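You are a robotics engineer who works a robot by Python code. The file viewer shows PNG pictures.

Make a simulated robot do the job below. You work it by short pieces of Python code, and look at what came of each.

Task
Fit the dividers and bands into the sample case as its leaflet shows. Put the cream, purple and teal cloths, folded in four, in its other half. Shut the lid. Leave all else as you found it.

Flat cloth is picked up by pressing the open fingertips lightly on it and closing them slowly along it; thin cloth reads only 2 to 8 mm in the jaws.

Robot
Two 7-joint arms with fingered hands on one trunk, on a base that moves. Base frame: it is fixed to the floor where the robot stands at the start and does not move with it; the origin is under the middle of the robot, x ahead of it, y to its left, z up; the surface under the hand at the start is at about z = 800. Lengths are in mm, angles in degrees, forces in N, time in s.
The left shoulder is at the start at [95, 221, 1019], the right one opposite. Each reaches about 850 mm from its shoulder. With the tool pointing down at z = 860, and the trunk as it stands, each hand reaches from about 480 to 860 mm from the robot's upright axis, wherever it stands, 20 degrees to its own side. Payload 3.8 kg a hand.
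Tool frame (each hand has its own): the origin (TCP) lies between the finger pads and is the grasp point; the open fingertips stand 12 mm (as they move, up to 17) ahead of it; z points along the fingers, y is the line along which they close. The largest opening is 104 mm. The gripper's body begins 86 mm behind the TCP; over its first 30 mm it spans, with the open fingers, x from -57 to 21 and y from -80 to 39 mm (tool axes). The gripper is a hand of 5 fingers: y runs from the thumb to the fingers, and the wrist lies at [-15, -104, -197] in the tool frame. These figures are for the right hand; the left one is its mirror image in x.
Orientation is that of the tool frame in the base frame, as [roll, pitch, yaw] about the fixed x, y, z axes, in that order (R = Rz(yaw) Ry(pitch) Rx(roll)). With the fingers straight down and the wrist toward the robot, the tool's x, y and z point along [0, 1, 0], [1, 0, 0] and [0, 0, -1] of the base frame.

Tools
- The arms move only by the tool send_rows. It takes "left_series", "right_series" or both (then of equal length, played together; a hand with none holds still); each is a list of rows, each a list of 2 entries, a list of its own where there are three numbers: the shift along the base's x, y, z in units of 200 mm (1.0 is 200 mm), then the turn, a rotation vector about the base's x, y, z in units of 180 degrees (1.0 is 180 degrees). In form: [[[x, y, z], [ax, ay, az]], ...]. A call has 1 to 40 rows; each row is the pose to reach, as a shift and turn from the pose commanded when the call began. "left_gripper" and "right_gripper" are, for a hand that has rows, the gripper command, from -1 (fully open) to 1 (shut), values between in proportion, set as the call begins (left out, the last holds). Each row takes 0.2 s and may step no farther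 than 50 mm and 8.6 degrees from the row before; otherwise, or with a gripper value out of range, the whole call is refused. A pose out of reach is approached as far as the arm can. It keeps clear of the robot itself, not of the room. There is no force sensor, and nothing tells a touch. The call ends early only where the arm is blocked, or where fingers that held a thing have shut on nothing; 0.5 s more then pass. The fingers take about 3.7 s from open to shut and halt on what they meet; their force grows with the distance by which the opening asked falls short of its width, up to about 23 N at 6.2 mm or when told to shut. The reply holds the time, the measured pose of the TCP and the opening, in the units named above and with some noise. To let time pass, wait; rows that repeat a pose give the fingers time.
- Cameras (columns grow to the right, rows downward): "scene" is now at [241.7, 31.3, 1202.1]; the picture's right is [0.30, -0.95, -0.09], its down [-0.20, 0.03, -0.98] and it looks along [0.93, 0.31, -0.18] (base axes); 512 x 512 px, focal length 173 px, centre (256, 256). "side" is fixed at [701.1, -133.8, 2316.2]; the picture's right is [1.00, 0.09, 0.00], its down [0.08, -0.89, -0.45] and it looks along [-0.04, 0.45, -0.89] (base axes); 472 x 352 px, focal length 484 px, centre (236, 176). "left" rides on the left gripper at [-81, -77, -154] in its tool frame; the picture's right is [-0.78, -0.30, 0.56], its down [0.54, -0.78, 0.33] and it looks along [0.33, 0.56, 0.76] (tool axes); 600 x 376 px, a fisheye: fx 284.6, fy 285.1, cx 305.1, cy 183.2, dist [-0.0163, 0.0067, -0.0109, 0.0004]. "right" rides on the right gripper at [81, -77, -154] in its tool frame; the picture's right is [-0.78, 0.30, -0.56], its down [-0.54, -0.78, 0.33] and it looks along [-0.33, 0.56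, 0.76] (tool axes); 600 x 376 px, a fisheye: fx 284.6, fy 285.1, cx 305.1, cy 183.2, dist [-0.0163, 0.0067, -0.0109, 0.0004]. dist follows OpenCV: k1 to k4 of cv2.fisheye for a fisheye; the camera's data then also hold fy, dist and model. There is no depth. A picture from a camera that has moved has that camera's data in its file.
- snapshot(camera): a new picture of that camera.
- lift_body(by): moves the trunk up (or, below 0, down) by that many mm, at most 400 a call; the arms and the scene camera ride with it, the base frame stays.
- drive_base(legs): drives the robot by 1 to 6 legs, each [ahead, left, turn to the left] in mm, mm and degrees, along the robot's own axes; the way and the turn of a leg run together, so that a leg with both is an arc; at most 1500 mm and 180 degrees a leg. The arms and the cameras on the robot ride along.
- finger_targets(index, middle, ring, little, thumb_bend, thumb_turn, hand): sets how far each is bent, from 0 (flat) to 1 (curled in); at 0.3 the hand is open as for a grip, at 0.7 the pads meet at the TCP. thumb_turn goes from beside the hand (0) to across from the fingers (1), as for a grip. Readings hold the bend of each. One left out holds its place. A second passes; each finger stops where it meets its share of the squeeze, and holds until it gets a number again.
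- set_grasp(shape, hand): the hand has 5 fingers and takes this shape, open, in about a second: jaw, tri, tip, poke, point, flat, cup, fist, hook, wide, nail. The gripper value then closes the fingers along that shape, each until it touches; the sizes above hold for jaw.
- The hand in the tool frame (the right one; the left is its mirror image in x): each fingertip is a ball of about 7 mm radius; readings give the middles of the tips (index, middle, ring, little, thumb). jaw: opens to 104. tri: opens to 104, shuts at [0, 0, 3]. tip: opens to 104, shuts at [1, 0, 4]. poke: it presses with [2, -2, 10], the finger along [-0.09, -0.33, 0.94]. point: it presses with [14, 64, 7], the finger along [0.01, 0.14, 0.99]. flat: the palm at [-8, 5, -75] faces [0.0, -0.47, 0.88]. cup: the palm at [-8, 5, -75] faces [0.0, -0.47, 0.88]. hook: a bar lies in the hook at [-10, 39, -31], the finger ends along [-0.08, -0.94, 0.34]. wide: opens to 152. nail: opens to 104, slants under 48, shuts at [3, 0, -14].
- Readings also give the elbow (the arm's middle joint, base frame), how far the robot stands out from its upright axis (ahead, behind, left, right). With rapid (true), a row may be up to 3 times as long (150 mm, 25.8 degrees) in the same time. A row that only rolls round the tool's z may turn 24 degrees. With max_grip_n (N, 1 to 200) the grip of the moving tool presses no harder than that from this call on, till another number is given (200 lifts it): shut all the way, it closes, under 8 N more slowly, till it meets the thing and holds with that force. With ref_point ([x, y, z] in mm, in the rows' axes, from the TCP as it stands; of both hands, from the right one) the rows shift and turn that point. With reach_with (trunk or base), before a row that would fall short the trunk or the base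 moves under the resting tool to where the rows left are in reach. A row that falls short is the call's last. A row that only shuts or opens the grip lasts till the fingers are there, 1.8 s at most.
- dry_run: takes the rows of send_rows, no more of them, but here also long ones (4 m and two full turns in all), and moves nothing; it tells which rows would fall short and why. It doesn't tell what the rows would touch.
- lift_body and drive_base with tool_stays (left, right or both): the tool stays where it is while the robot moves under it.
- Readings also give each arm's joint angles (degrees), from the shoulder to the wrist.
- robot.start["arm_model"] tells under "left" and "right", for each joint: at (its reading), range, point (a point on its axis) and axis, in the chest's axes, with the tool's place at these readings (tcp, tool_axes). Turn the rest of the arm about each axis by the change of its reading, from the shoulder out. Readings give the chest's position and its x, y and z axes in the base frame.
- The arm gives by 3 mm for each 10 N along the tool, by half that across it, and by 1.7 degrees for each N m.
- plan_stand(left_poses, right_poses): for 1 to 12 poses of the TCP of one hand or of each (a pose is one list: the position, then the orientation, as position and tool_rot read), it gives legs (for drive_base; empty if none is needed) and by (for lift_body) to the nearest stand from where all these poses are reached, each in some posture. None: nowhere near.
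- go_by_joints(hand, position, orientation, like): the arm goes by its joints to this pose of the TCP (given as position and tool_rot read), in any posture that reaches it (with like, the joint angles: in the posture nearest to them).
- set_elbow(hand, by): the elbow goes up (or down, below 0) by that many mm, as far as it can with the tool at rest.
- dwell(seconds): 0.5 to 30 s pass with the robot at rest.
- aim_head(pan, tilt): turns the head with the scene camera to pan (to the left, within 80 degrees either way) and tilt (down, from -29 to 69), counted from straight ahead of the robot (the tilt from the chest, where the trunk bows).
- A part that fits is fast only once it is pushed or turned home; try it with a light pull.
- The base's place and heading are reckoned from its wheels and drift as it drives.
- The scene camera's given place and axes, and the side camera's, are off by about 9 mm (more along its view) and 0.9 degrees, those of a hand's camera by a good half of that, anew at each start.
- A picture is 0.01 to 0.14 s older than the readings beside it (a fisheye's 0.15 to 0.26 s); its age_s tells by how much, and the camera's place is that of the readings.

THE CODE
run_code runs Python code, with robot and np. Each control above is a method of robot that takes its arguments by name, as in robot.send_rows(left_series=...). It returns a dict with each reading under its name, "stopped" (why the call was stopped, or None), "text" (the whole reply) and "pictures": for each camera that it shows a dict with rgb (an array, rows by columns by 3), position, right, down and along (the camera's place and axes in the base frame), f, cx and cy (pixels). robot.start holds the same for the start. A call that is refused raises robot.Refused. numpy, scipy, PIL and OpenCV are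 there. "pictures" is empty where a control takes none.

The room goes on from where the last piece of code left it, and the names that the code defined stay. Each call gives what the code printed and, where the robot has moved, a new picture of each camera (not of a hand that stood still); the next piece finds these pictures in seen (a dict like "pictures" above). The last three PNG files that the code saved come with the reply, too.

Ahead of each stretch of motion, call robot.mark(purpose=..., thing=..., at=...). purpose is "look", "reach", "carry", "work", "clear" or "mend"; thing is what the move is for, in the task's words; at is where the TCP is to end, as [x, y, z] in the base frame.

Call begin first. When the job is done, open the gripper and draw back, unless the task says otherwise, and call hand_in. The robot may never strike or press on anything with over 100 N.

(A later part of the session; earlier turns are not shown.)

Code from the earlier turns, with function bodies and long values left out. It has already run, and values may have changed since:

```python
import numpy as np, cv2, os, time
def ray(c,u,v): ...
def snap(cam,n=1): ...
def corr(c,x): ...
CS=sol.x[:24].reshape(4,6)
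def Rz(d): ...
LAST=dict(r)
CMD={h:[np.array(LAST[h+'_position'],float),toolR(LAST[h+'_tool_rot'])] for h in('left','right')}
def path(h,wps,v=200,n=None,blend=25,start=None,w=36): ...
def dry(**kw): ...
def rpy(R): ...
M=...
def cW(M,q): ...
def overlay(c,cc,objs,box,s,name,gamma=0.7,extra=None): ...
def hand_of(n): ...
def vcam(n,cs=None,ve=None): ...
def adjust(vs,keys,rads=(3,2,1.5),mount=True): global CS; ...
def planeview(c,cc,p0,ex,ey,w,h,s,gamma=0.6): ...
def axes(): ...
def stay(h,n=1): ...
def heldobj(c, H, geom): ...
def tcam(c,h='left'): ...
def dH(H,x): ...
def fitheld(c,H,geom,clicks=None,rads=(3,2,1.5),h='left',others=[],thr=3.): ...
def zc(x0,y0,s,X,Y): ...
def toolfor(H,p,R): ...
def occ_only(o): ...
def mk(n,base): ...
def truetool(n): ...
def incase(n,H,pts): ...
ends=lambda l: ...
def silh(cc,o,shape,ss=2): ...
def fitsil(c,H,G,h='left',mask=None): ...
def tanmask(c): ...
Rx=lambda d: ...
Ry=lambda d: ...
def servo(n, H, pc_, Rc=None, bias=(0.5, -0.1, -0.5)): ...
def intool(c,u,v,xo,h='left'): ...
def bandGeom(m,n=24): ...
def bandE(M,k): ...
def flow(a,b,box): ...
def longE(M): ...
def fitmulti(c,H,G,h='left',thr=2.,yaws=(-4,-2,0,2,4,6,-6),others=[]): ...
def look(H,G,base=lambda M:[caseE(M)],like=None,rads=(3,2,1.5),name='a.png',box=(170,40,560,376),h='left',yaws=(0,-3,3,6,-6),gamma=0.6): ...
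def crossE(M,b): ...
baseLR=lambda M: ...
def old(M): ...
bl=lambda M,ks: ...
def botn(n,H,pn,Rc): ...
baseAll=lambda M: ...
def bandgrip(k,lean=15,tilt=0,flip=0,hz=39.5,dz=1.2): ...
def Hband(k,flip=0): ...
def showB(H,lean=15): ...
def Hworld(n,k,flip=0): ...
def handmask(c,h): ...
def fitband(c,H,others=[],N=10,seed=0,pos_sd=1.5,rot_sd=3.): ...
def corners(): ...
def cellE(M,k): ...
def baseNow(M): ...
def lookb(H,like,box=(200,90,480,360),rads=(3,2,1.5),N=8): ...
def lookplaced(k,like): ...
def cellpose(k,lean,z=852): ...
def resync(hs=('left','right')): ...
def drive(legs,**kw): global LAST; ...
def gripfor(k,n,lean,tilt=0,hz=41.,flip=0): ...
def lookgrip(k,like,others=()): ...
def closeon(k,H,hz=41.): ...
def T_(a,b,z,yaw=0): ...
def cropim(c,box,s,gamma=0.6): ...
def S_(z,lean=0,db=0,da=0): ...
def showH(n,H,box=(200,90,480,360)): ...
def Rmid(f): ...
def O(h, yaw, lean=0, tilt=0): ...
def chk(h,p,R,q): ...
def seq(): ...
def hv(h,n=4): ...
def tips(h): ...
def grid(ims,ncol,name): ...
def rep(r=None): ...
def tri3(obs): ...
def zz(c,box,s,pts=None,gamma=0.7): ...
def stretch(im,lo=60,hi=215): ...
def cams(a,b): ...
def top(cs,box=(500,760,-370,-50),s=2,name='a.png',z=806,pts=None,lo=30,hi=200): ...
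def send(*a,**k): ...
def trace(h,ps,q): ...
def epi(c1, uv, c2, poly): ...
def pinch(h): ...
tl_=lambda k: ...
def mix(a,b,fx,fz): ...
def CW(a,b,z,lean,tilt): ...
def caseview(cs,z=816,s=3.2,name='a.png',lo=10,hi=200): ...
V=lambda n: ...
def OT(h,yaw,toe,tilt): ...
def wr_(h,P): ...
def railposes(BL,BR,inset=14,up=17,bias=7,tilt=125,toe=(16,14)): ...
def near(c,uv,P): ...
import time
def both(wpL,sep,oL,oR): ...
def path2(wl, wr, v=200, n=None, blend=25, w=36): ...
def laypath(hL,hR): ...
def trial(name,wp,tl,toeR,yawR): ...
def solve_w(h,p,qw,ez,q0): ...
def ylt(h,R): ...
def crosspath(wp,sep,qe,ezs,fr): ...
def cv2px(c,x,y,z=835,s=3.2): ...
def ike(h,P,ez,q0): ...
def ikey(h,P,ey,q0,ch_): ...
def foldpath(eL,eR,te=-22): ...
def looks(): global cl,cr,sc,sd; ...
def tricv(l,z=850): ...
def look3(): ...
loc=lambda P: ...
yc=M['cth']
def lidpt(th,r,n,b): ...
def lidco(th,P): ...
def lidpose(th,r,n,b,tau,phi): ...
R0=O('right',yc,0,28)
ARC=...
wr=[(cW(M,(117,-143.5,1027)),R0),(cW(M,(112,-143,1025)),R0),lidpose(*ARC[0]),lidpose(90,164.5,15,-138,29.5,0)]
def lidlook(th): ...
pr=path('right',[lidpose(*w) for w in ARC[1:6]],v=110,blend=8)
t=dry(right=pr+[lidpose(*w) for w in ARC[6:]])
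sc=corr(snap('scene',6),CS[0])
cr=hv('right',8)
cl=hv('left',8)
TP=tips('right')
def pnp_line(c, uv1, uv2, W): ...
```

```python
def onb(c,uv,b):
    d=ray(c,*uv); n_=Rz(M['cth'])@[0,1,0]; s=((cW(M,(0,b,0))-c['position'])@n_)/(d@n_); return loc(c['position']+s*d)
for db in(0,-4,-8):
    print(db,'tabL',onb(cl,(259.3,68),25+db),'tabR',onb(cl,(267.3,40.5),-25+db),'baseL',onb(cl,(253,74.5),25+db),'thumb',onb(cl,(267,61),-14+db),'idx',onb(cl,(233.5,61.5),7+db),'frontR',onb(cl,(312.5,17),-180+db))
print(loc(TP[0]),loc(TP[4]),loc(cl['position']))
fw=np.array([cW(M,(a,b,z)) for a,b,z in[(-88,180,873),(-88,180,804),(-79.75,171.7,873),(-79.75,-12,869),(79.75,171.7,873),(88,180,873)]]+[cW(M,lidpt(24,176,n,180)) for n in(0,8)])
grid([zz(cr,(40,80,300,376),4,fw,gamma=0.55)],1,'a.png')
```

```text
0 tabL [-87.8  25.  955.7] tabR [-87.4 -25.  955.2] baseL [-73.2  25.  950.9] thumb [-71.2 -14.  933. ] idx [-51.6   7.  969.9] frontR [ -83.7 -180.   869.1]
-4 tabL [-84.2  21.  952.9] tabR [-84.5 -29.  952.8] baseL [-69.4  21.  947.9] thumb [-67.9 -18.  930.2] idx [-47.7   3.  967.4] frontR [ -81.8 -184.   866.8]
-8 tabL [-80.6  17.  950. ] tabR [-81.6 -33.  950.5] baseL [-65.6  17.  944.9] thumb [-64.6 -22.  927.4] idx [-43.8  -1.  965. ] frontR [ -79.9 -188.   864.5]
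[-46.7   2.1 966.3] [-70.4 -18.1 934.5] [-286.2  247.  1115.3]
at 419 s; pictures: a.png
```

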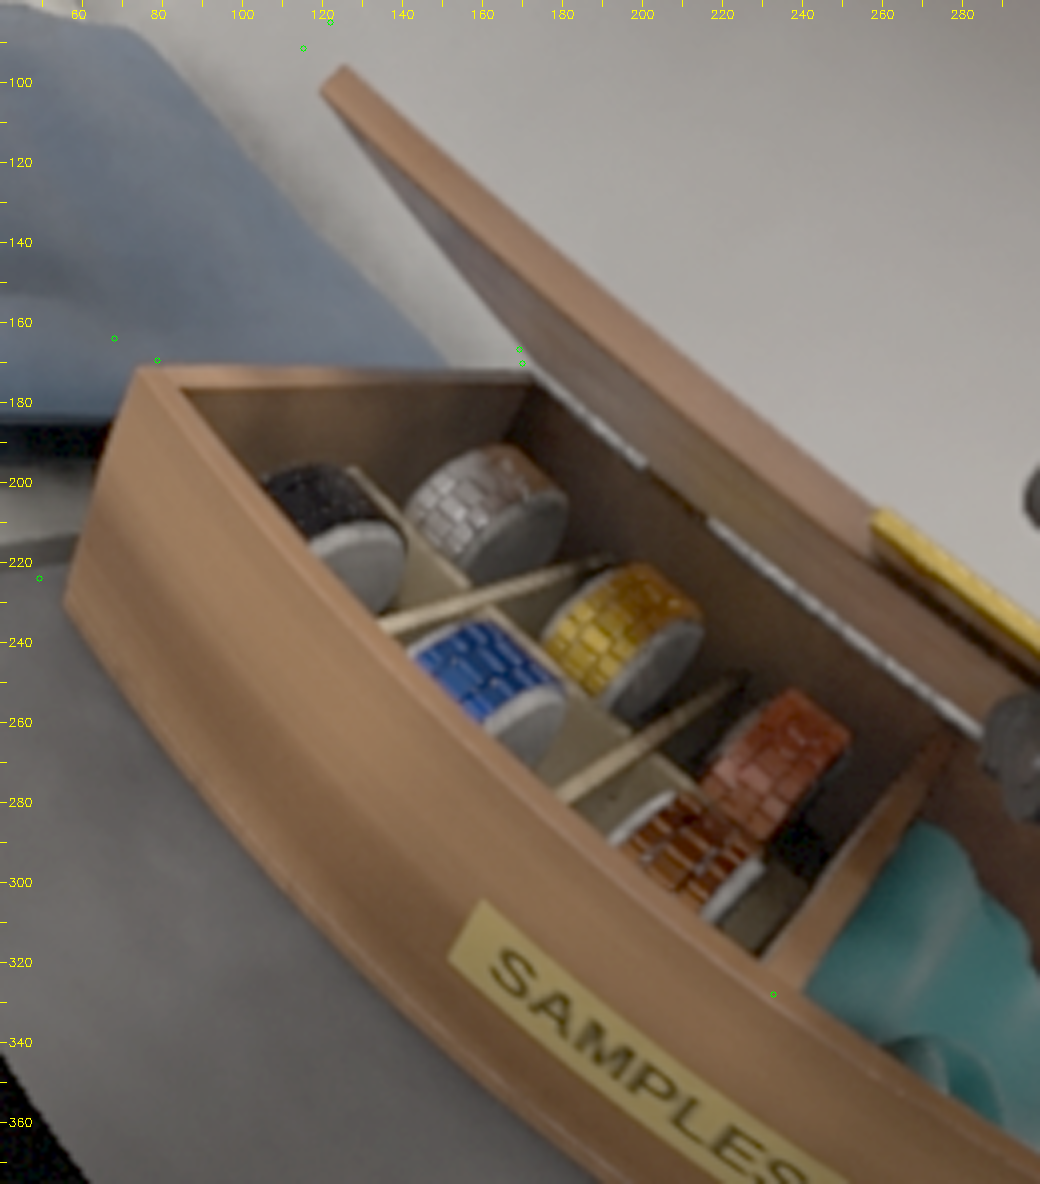

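```python
THc=np.array(LAST['right_fingertips'][4],float)
def bythumb(a,b,z,tau,phi):
    R_=O('right',yc+phi,0,tau); return (cW(M,(a,b,z))-R_@THc,R_)
wr=[bythumb(92.5-r*np.cos(np.radians(t)),b,874+r*np.sin(np.radians(t)),tau,phi) for t,r,b,tau,phi in[(15,179,-14,51,26),(9,184.5,-10,53,28),(4,186.5,-9,54,29)]]+[bythumb(-94.5,-9,z,54,29) for z in(874,863)]
pr=path('right',wr,v=45,blend=5); t=dry(right=pr); print(len(pr),t[:200],wr_('right',pr[-1])); assert t.startswith('every')
send(right=pr); rep()
time.sleep(0.5); cr=hv('right',6); cl=hv('left',6); sc=corr(snap('scene',6),CS[0])
grid([zz(cr,(20,100,400,376),2.4,gamma=0.55),zz(sc,(45,290,255,430),3.8,gamma=0.6),zz(cl,(200,0,360,250),3,gamma=0.6)],2,'a.png')
```

```text
11 every row is in reach
right fingertips at the last pose, as now bent (base frame): [[585.0, 217.0, 898.0], [596.0, 202.0, 898.0], [553.0, 151.0, 910.0], [556.0, 137.0, 912.0], [570.0, 194.0, 864.0]] [410.1  55.9 914.4]
t 421.8 stopped None
right [578.  200.6 883.3] err [-0.1  1.1  0.5] [0.1 0.1 0.2] grip 28.5 tri q [65.3, 28.7, -91.3, 118.0, -38.8, -53.4, 92.5] elbow [387.0, -271.0, 940.0]
left 42.0 [[-8.8, 27.0, 4.0], [8.5, 26.7, 3.9], [-0.5, -28.8, 2.2]] [0.55, 0.55, 0.95, 0.96, 0.53, 1.0] z [955.9 956.  957.7]
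right 28.5 [[9.1, 21.1, 4.2], [-9.0, 21.2, 3.4], [-0.1, -22.4, 2.8]] [0.59, 0.59, 0.95, 0.96, 0.58, 1.0] z [897.9 898.4 863.5]
at 422 s; pictures: scene, right, side, a.png
```

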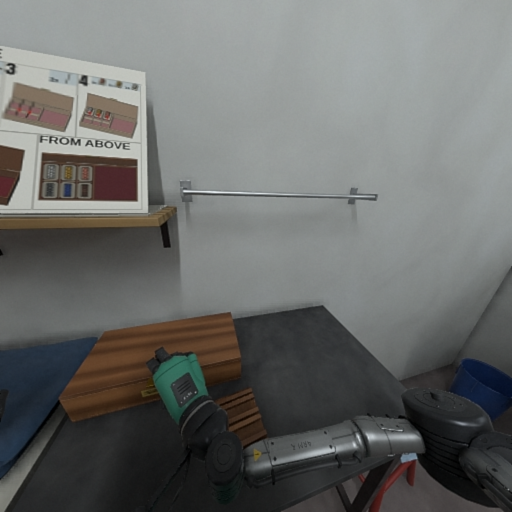

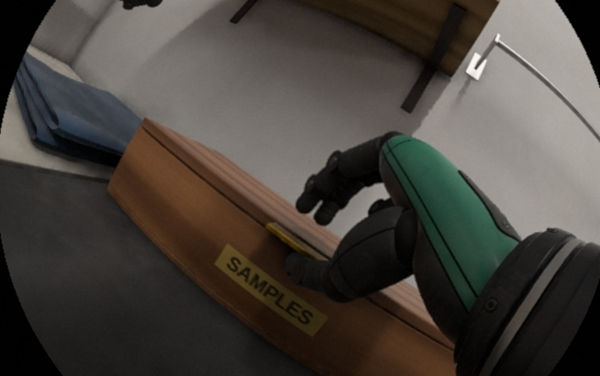

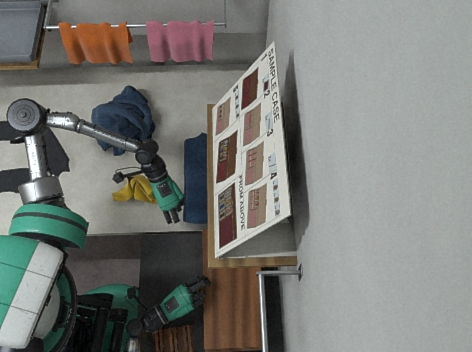

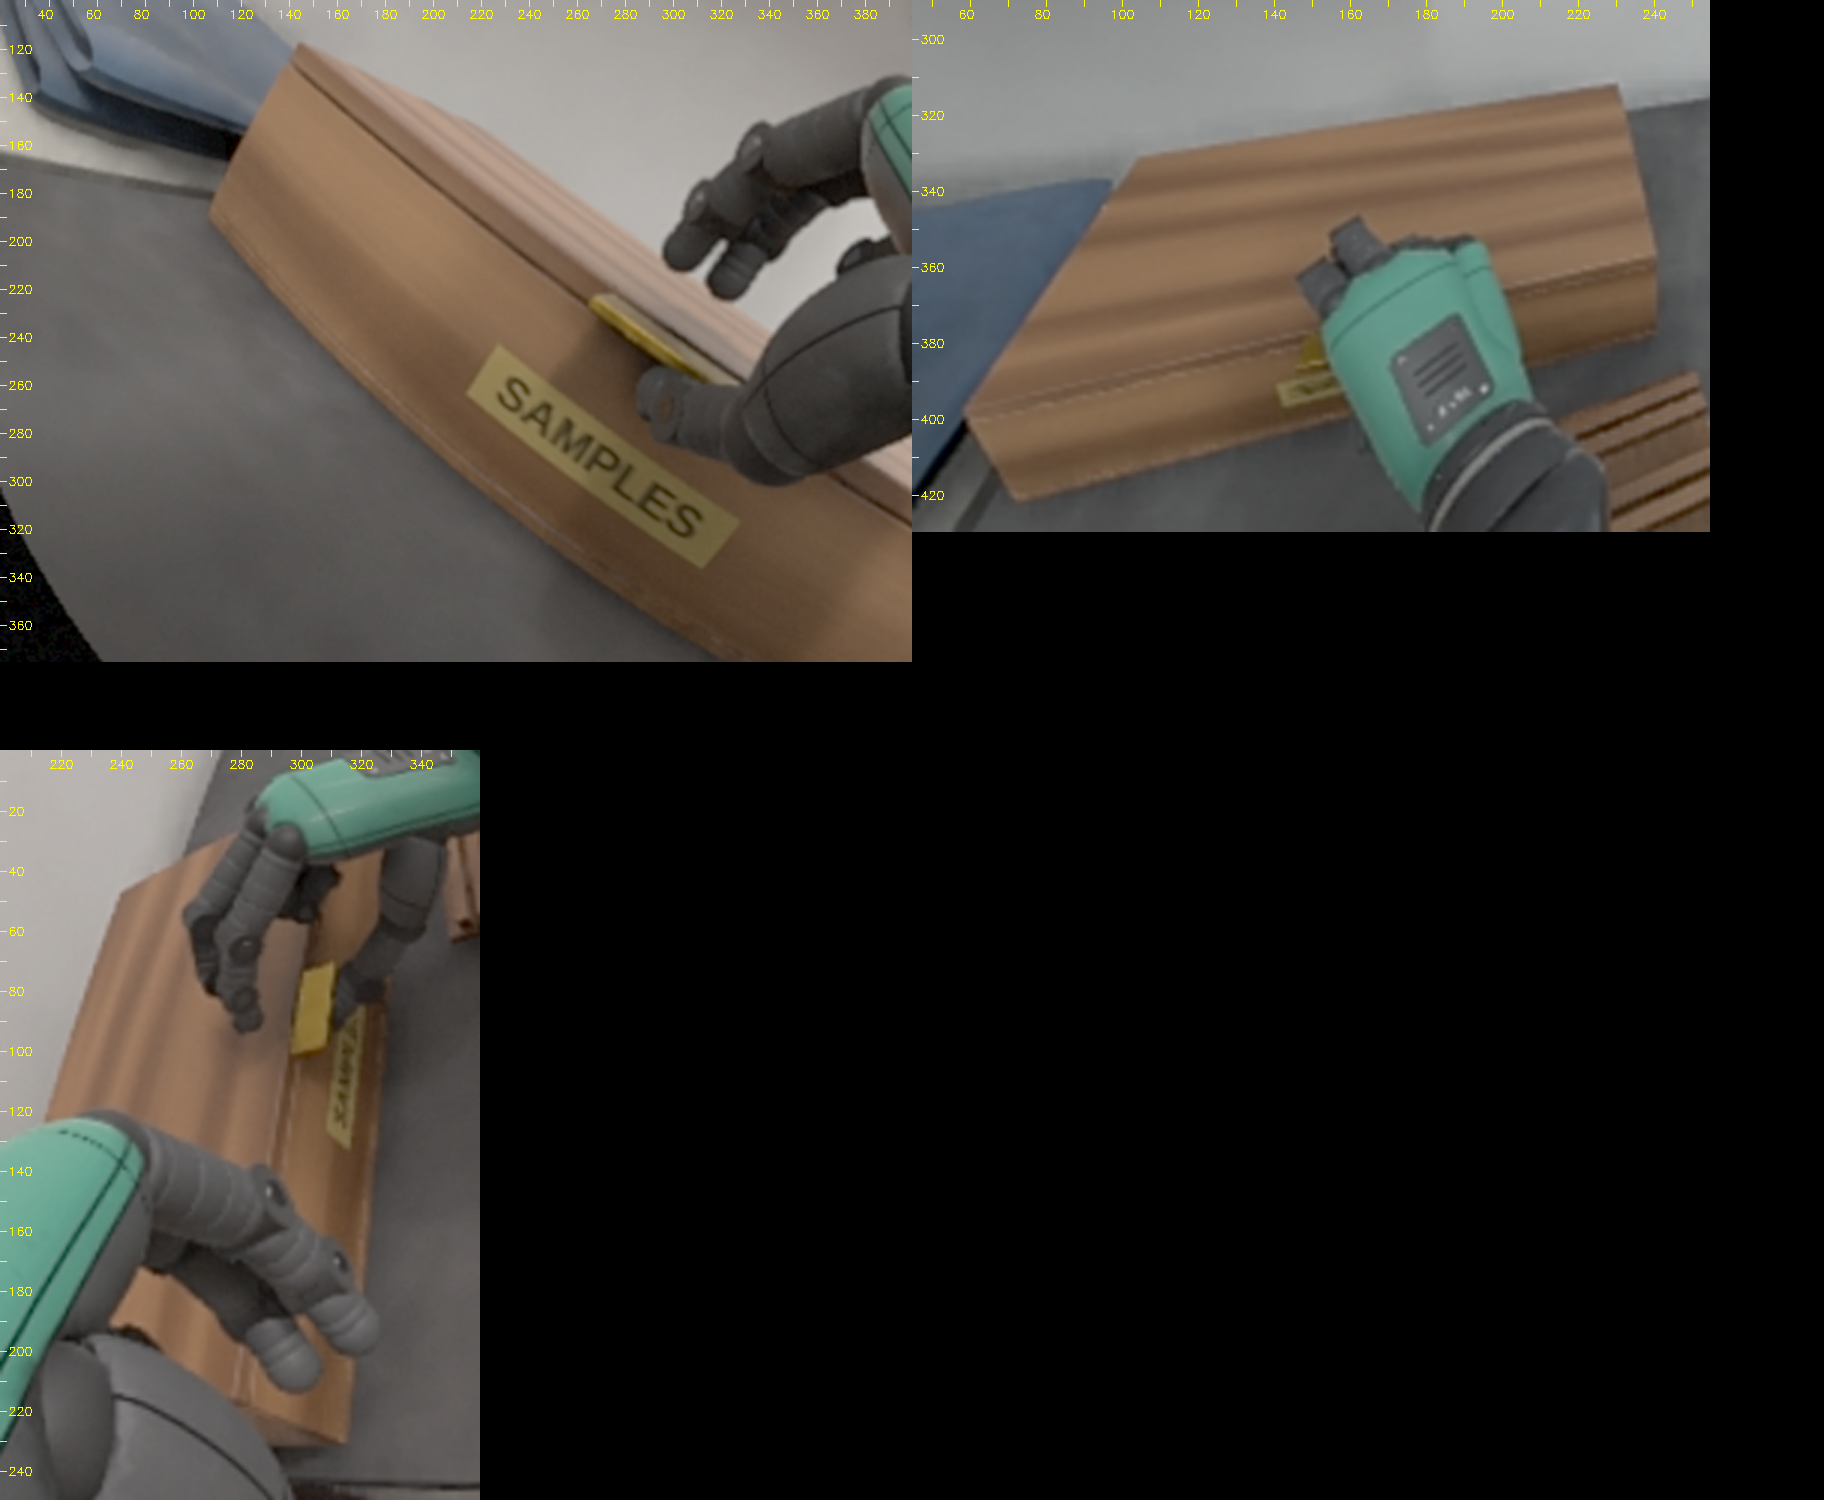

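```python
cr=hv('right',12); cl=hv('left',12)
grid([zz(cr,(130,110,190,165),11,gamma=0.55),zz(cr,(240,205,320,275),8.5,gamma=0.55),zz(cr,(355,280,455,365),7,gamma=0.55),zz(cl,(260,190,325,240),11,gamma=0.55)],2,'a.png')
```

```text
at 422 s; pictures: a.png
```

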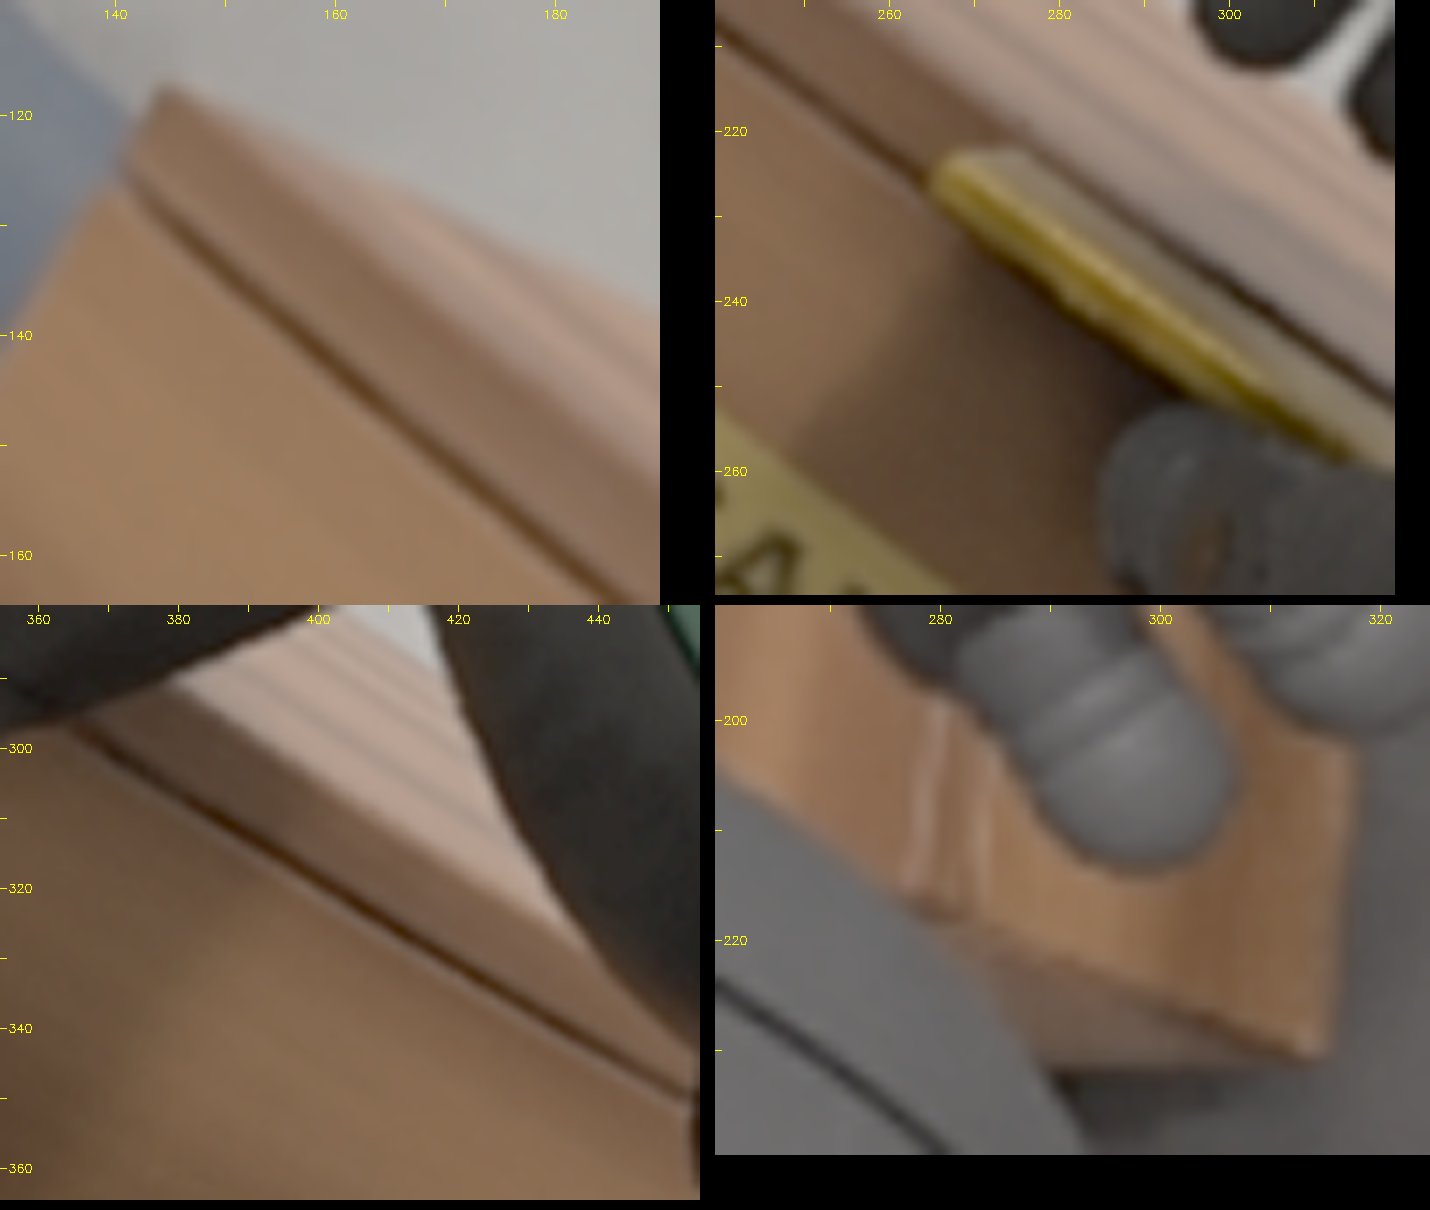

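```python
p,R_=CMD['right'][0].copy(),CMD['right'][1]
back=-(Rz(yc+15)@[1,0,0])
w1=[(p+back*8+[0,0,-2],R_),(p+back*24+[0,0,-1],R_),(p+back*34+[0,-6,16],O('right',yc+30,0,51))]
w2=[(np.array([550,130,950.]),O('right',42,0,40)),(np.array([590,-90,1000.]),O('right',32,0,18))]
p1=path('right',w1,v=110,blend=6); p2=path('right',w2,v=220,start=w1[-1])
t=dry(right=p1+p2); print(len(p1),len(p2),t[:200]); assert t.startswith('every')
robot.mark(purpose='clear',thing='lid',at=[590,-90,1000])
send(right=p1,quiet=True)
send(right=p2,left=stay('left',len(p2)),rg=-1,lg=-1); rep()
time.sleep(0.8); cr=hv('right',6); cl=hv('left',6); sc=corr(snap('scene',8),CS[0]); sd=corr(snap('side',8),CS[3])
s0_=robot.start['pictures']['side']['rgb']
grid([zz(sc,(40,280,300,490),3.2,gamma=0.6),zz(cl,(180,0,430,260),2.6,gamma=0.6)],2,'a.png')
grid([cv2.resize(s0_,None,fx=1.6,fy=1.6),cv2.resize(sd['rgb'],None,fx=1.6,fy=1.6),robot.start['pictures']['scene']['rgb'],sc['rgb']],2,'b.png')
```

```text
5 9 every row is in reach
right fingertips at the last pose, as now bent (base frame): [[603.0, -70.0, 1003.0], [613.0, -86.0, 1003.0], [583.0, -123.0, 1051.0], [586.0, -135.0, 1057.0], [573.0, -100.0, 99
t 425.6 stopped None
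left [449.9 400.  960. ] err [-0.1  0.   0. ] [-0.1  0.1  0. ] grip 103.8 tri q [55.8, 123.6, -46.9, 129.7, 140.4, -52.5, -55.2] elbow [81.9, 540.8, 1218.0]
right [ 589.9  -90.5 1001.1] err [-0.1 -0.5  1.1] [-0.1  0.1 -0.1] grip 97.5 tri q [107.1, 78.9, -85.1, 133.5, 72.3, -47.4, 32.2] elbow [252.2, -438.1, 1113.0]
left 103.8 [[-9.6, 58.6, 3.1], [7.8, 59.4, 3.8], [0.4, -59.6, 2.7]] [0.3, 0.3, 0.95, 0.96, 0.3, 0.97] z [956.9 956.2 957.3]
right 97.5 [[7.4, 58.6, 3.3], [-8.0, 58.4, 3.8], [0.1, -58.3, 1.2]] [0.3, 0.3, 0.95, 0.96, 0.34, 0.97] z [1016.  1015.4  982. ]
at 433 s; pictures: scene, right, left, side, a.png, b.png
```

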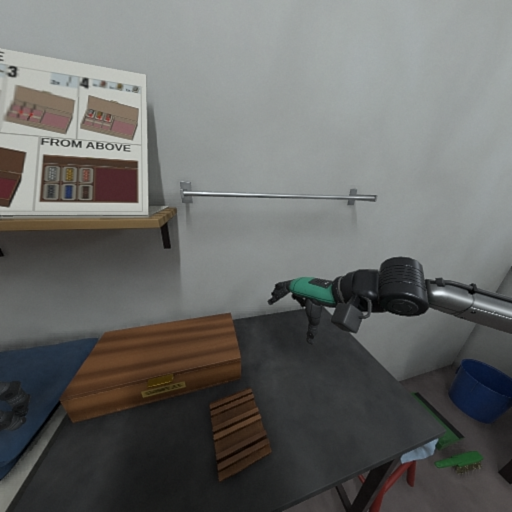

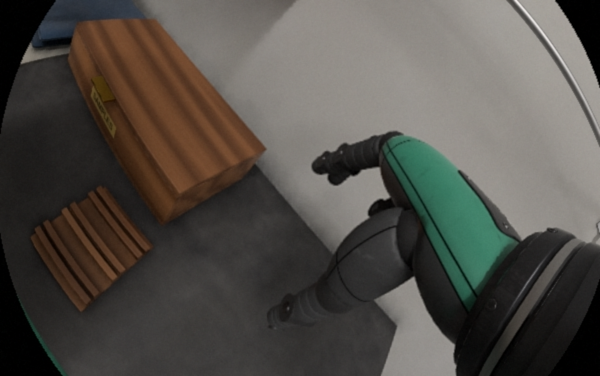

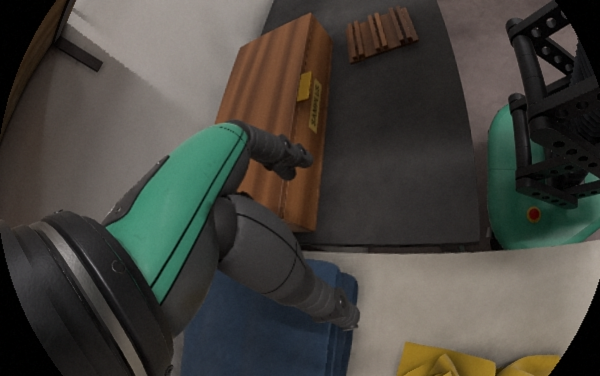

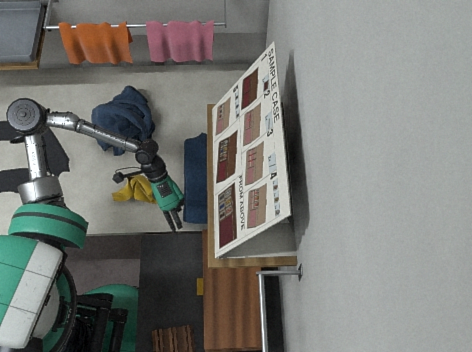

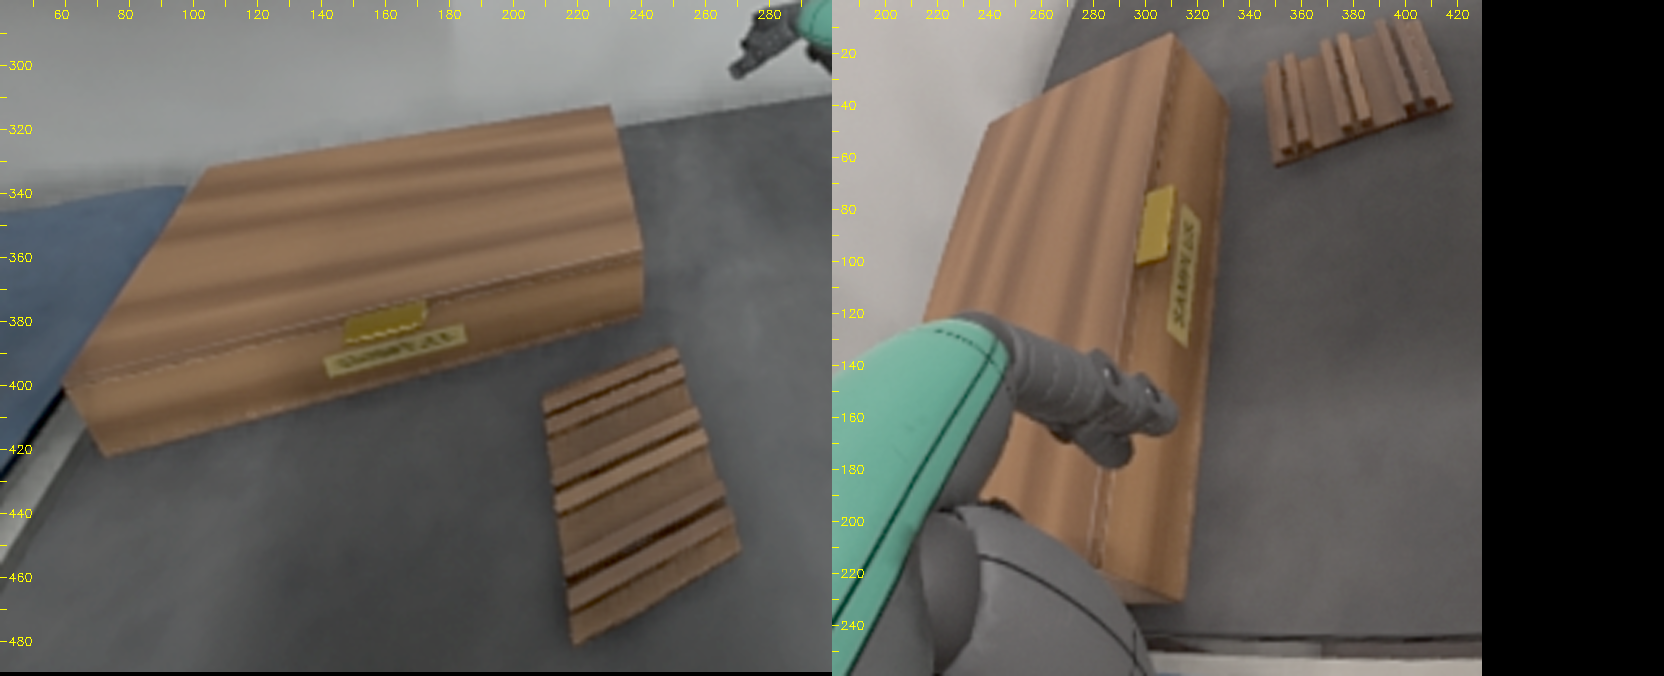

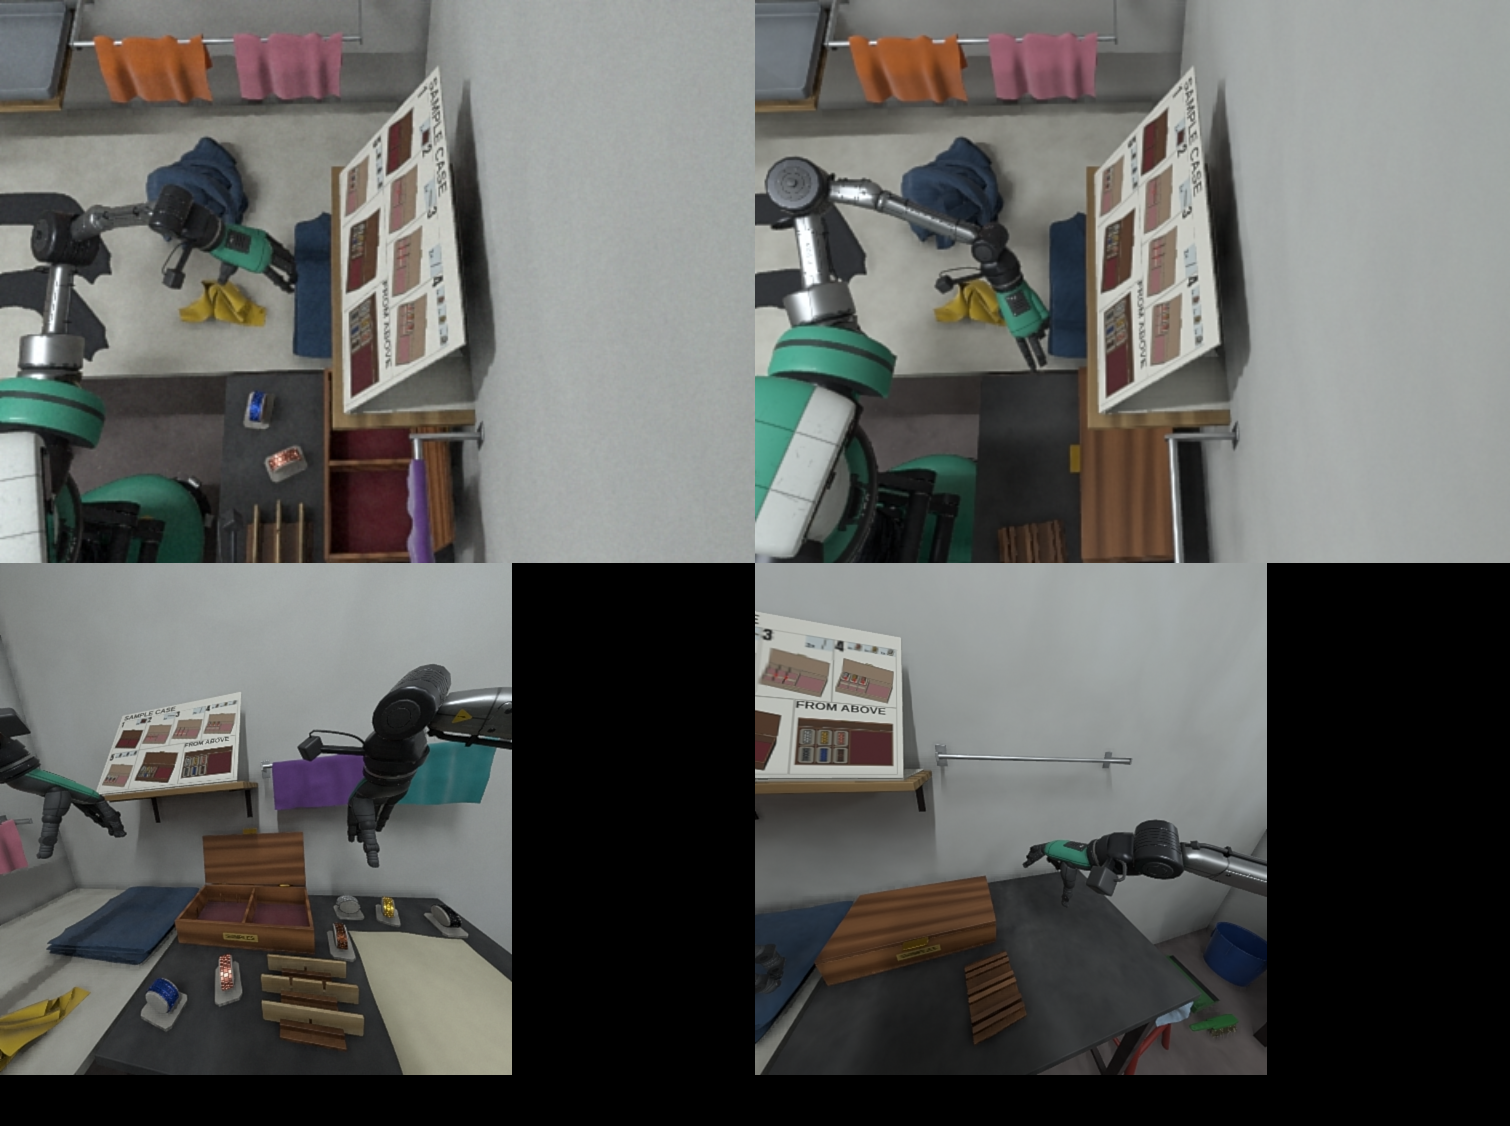

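Request:
hand_in()

```text
Handed in.
```

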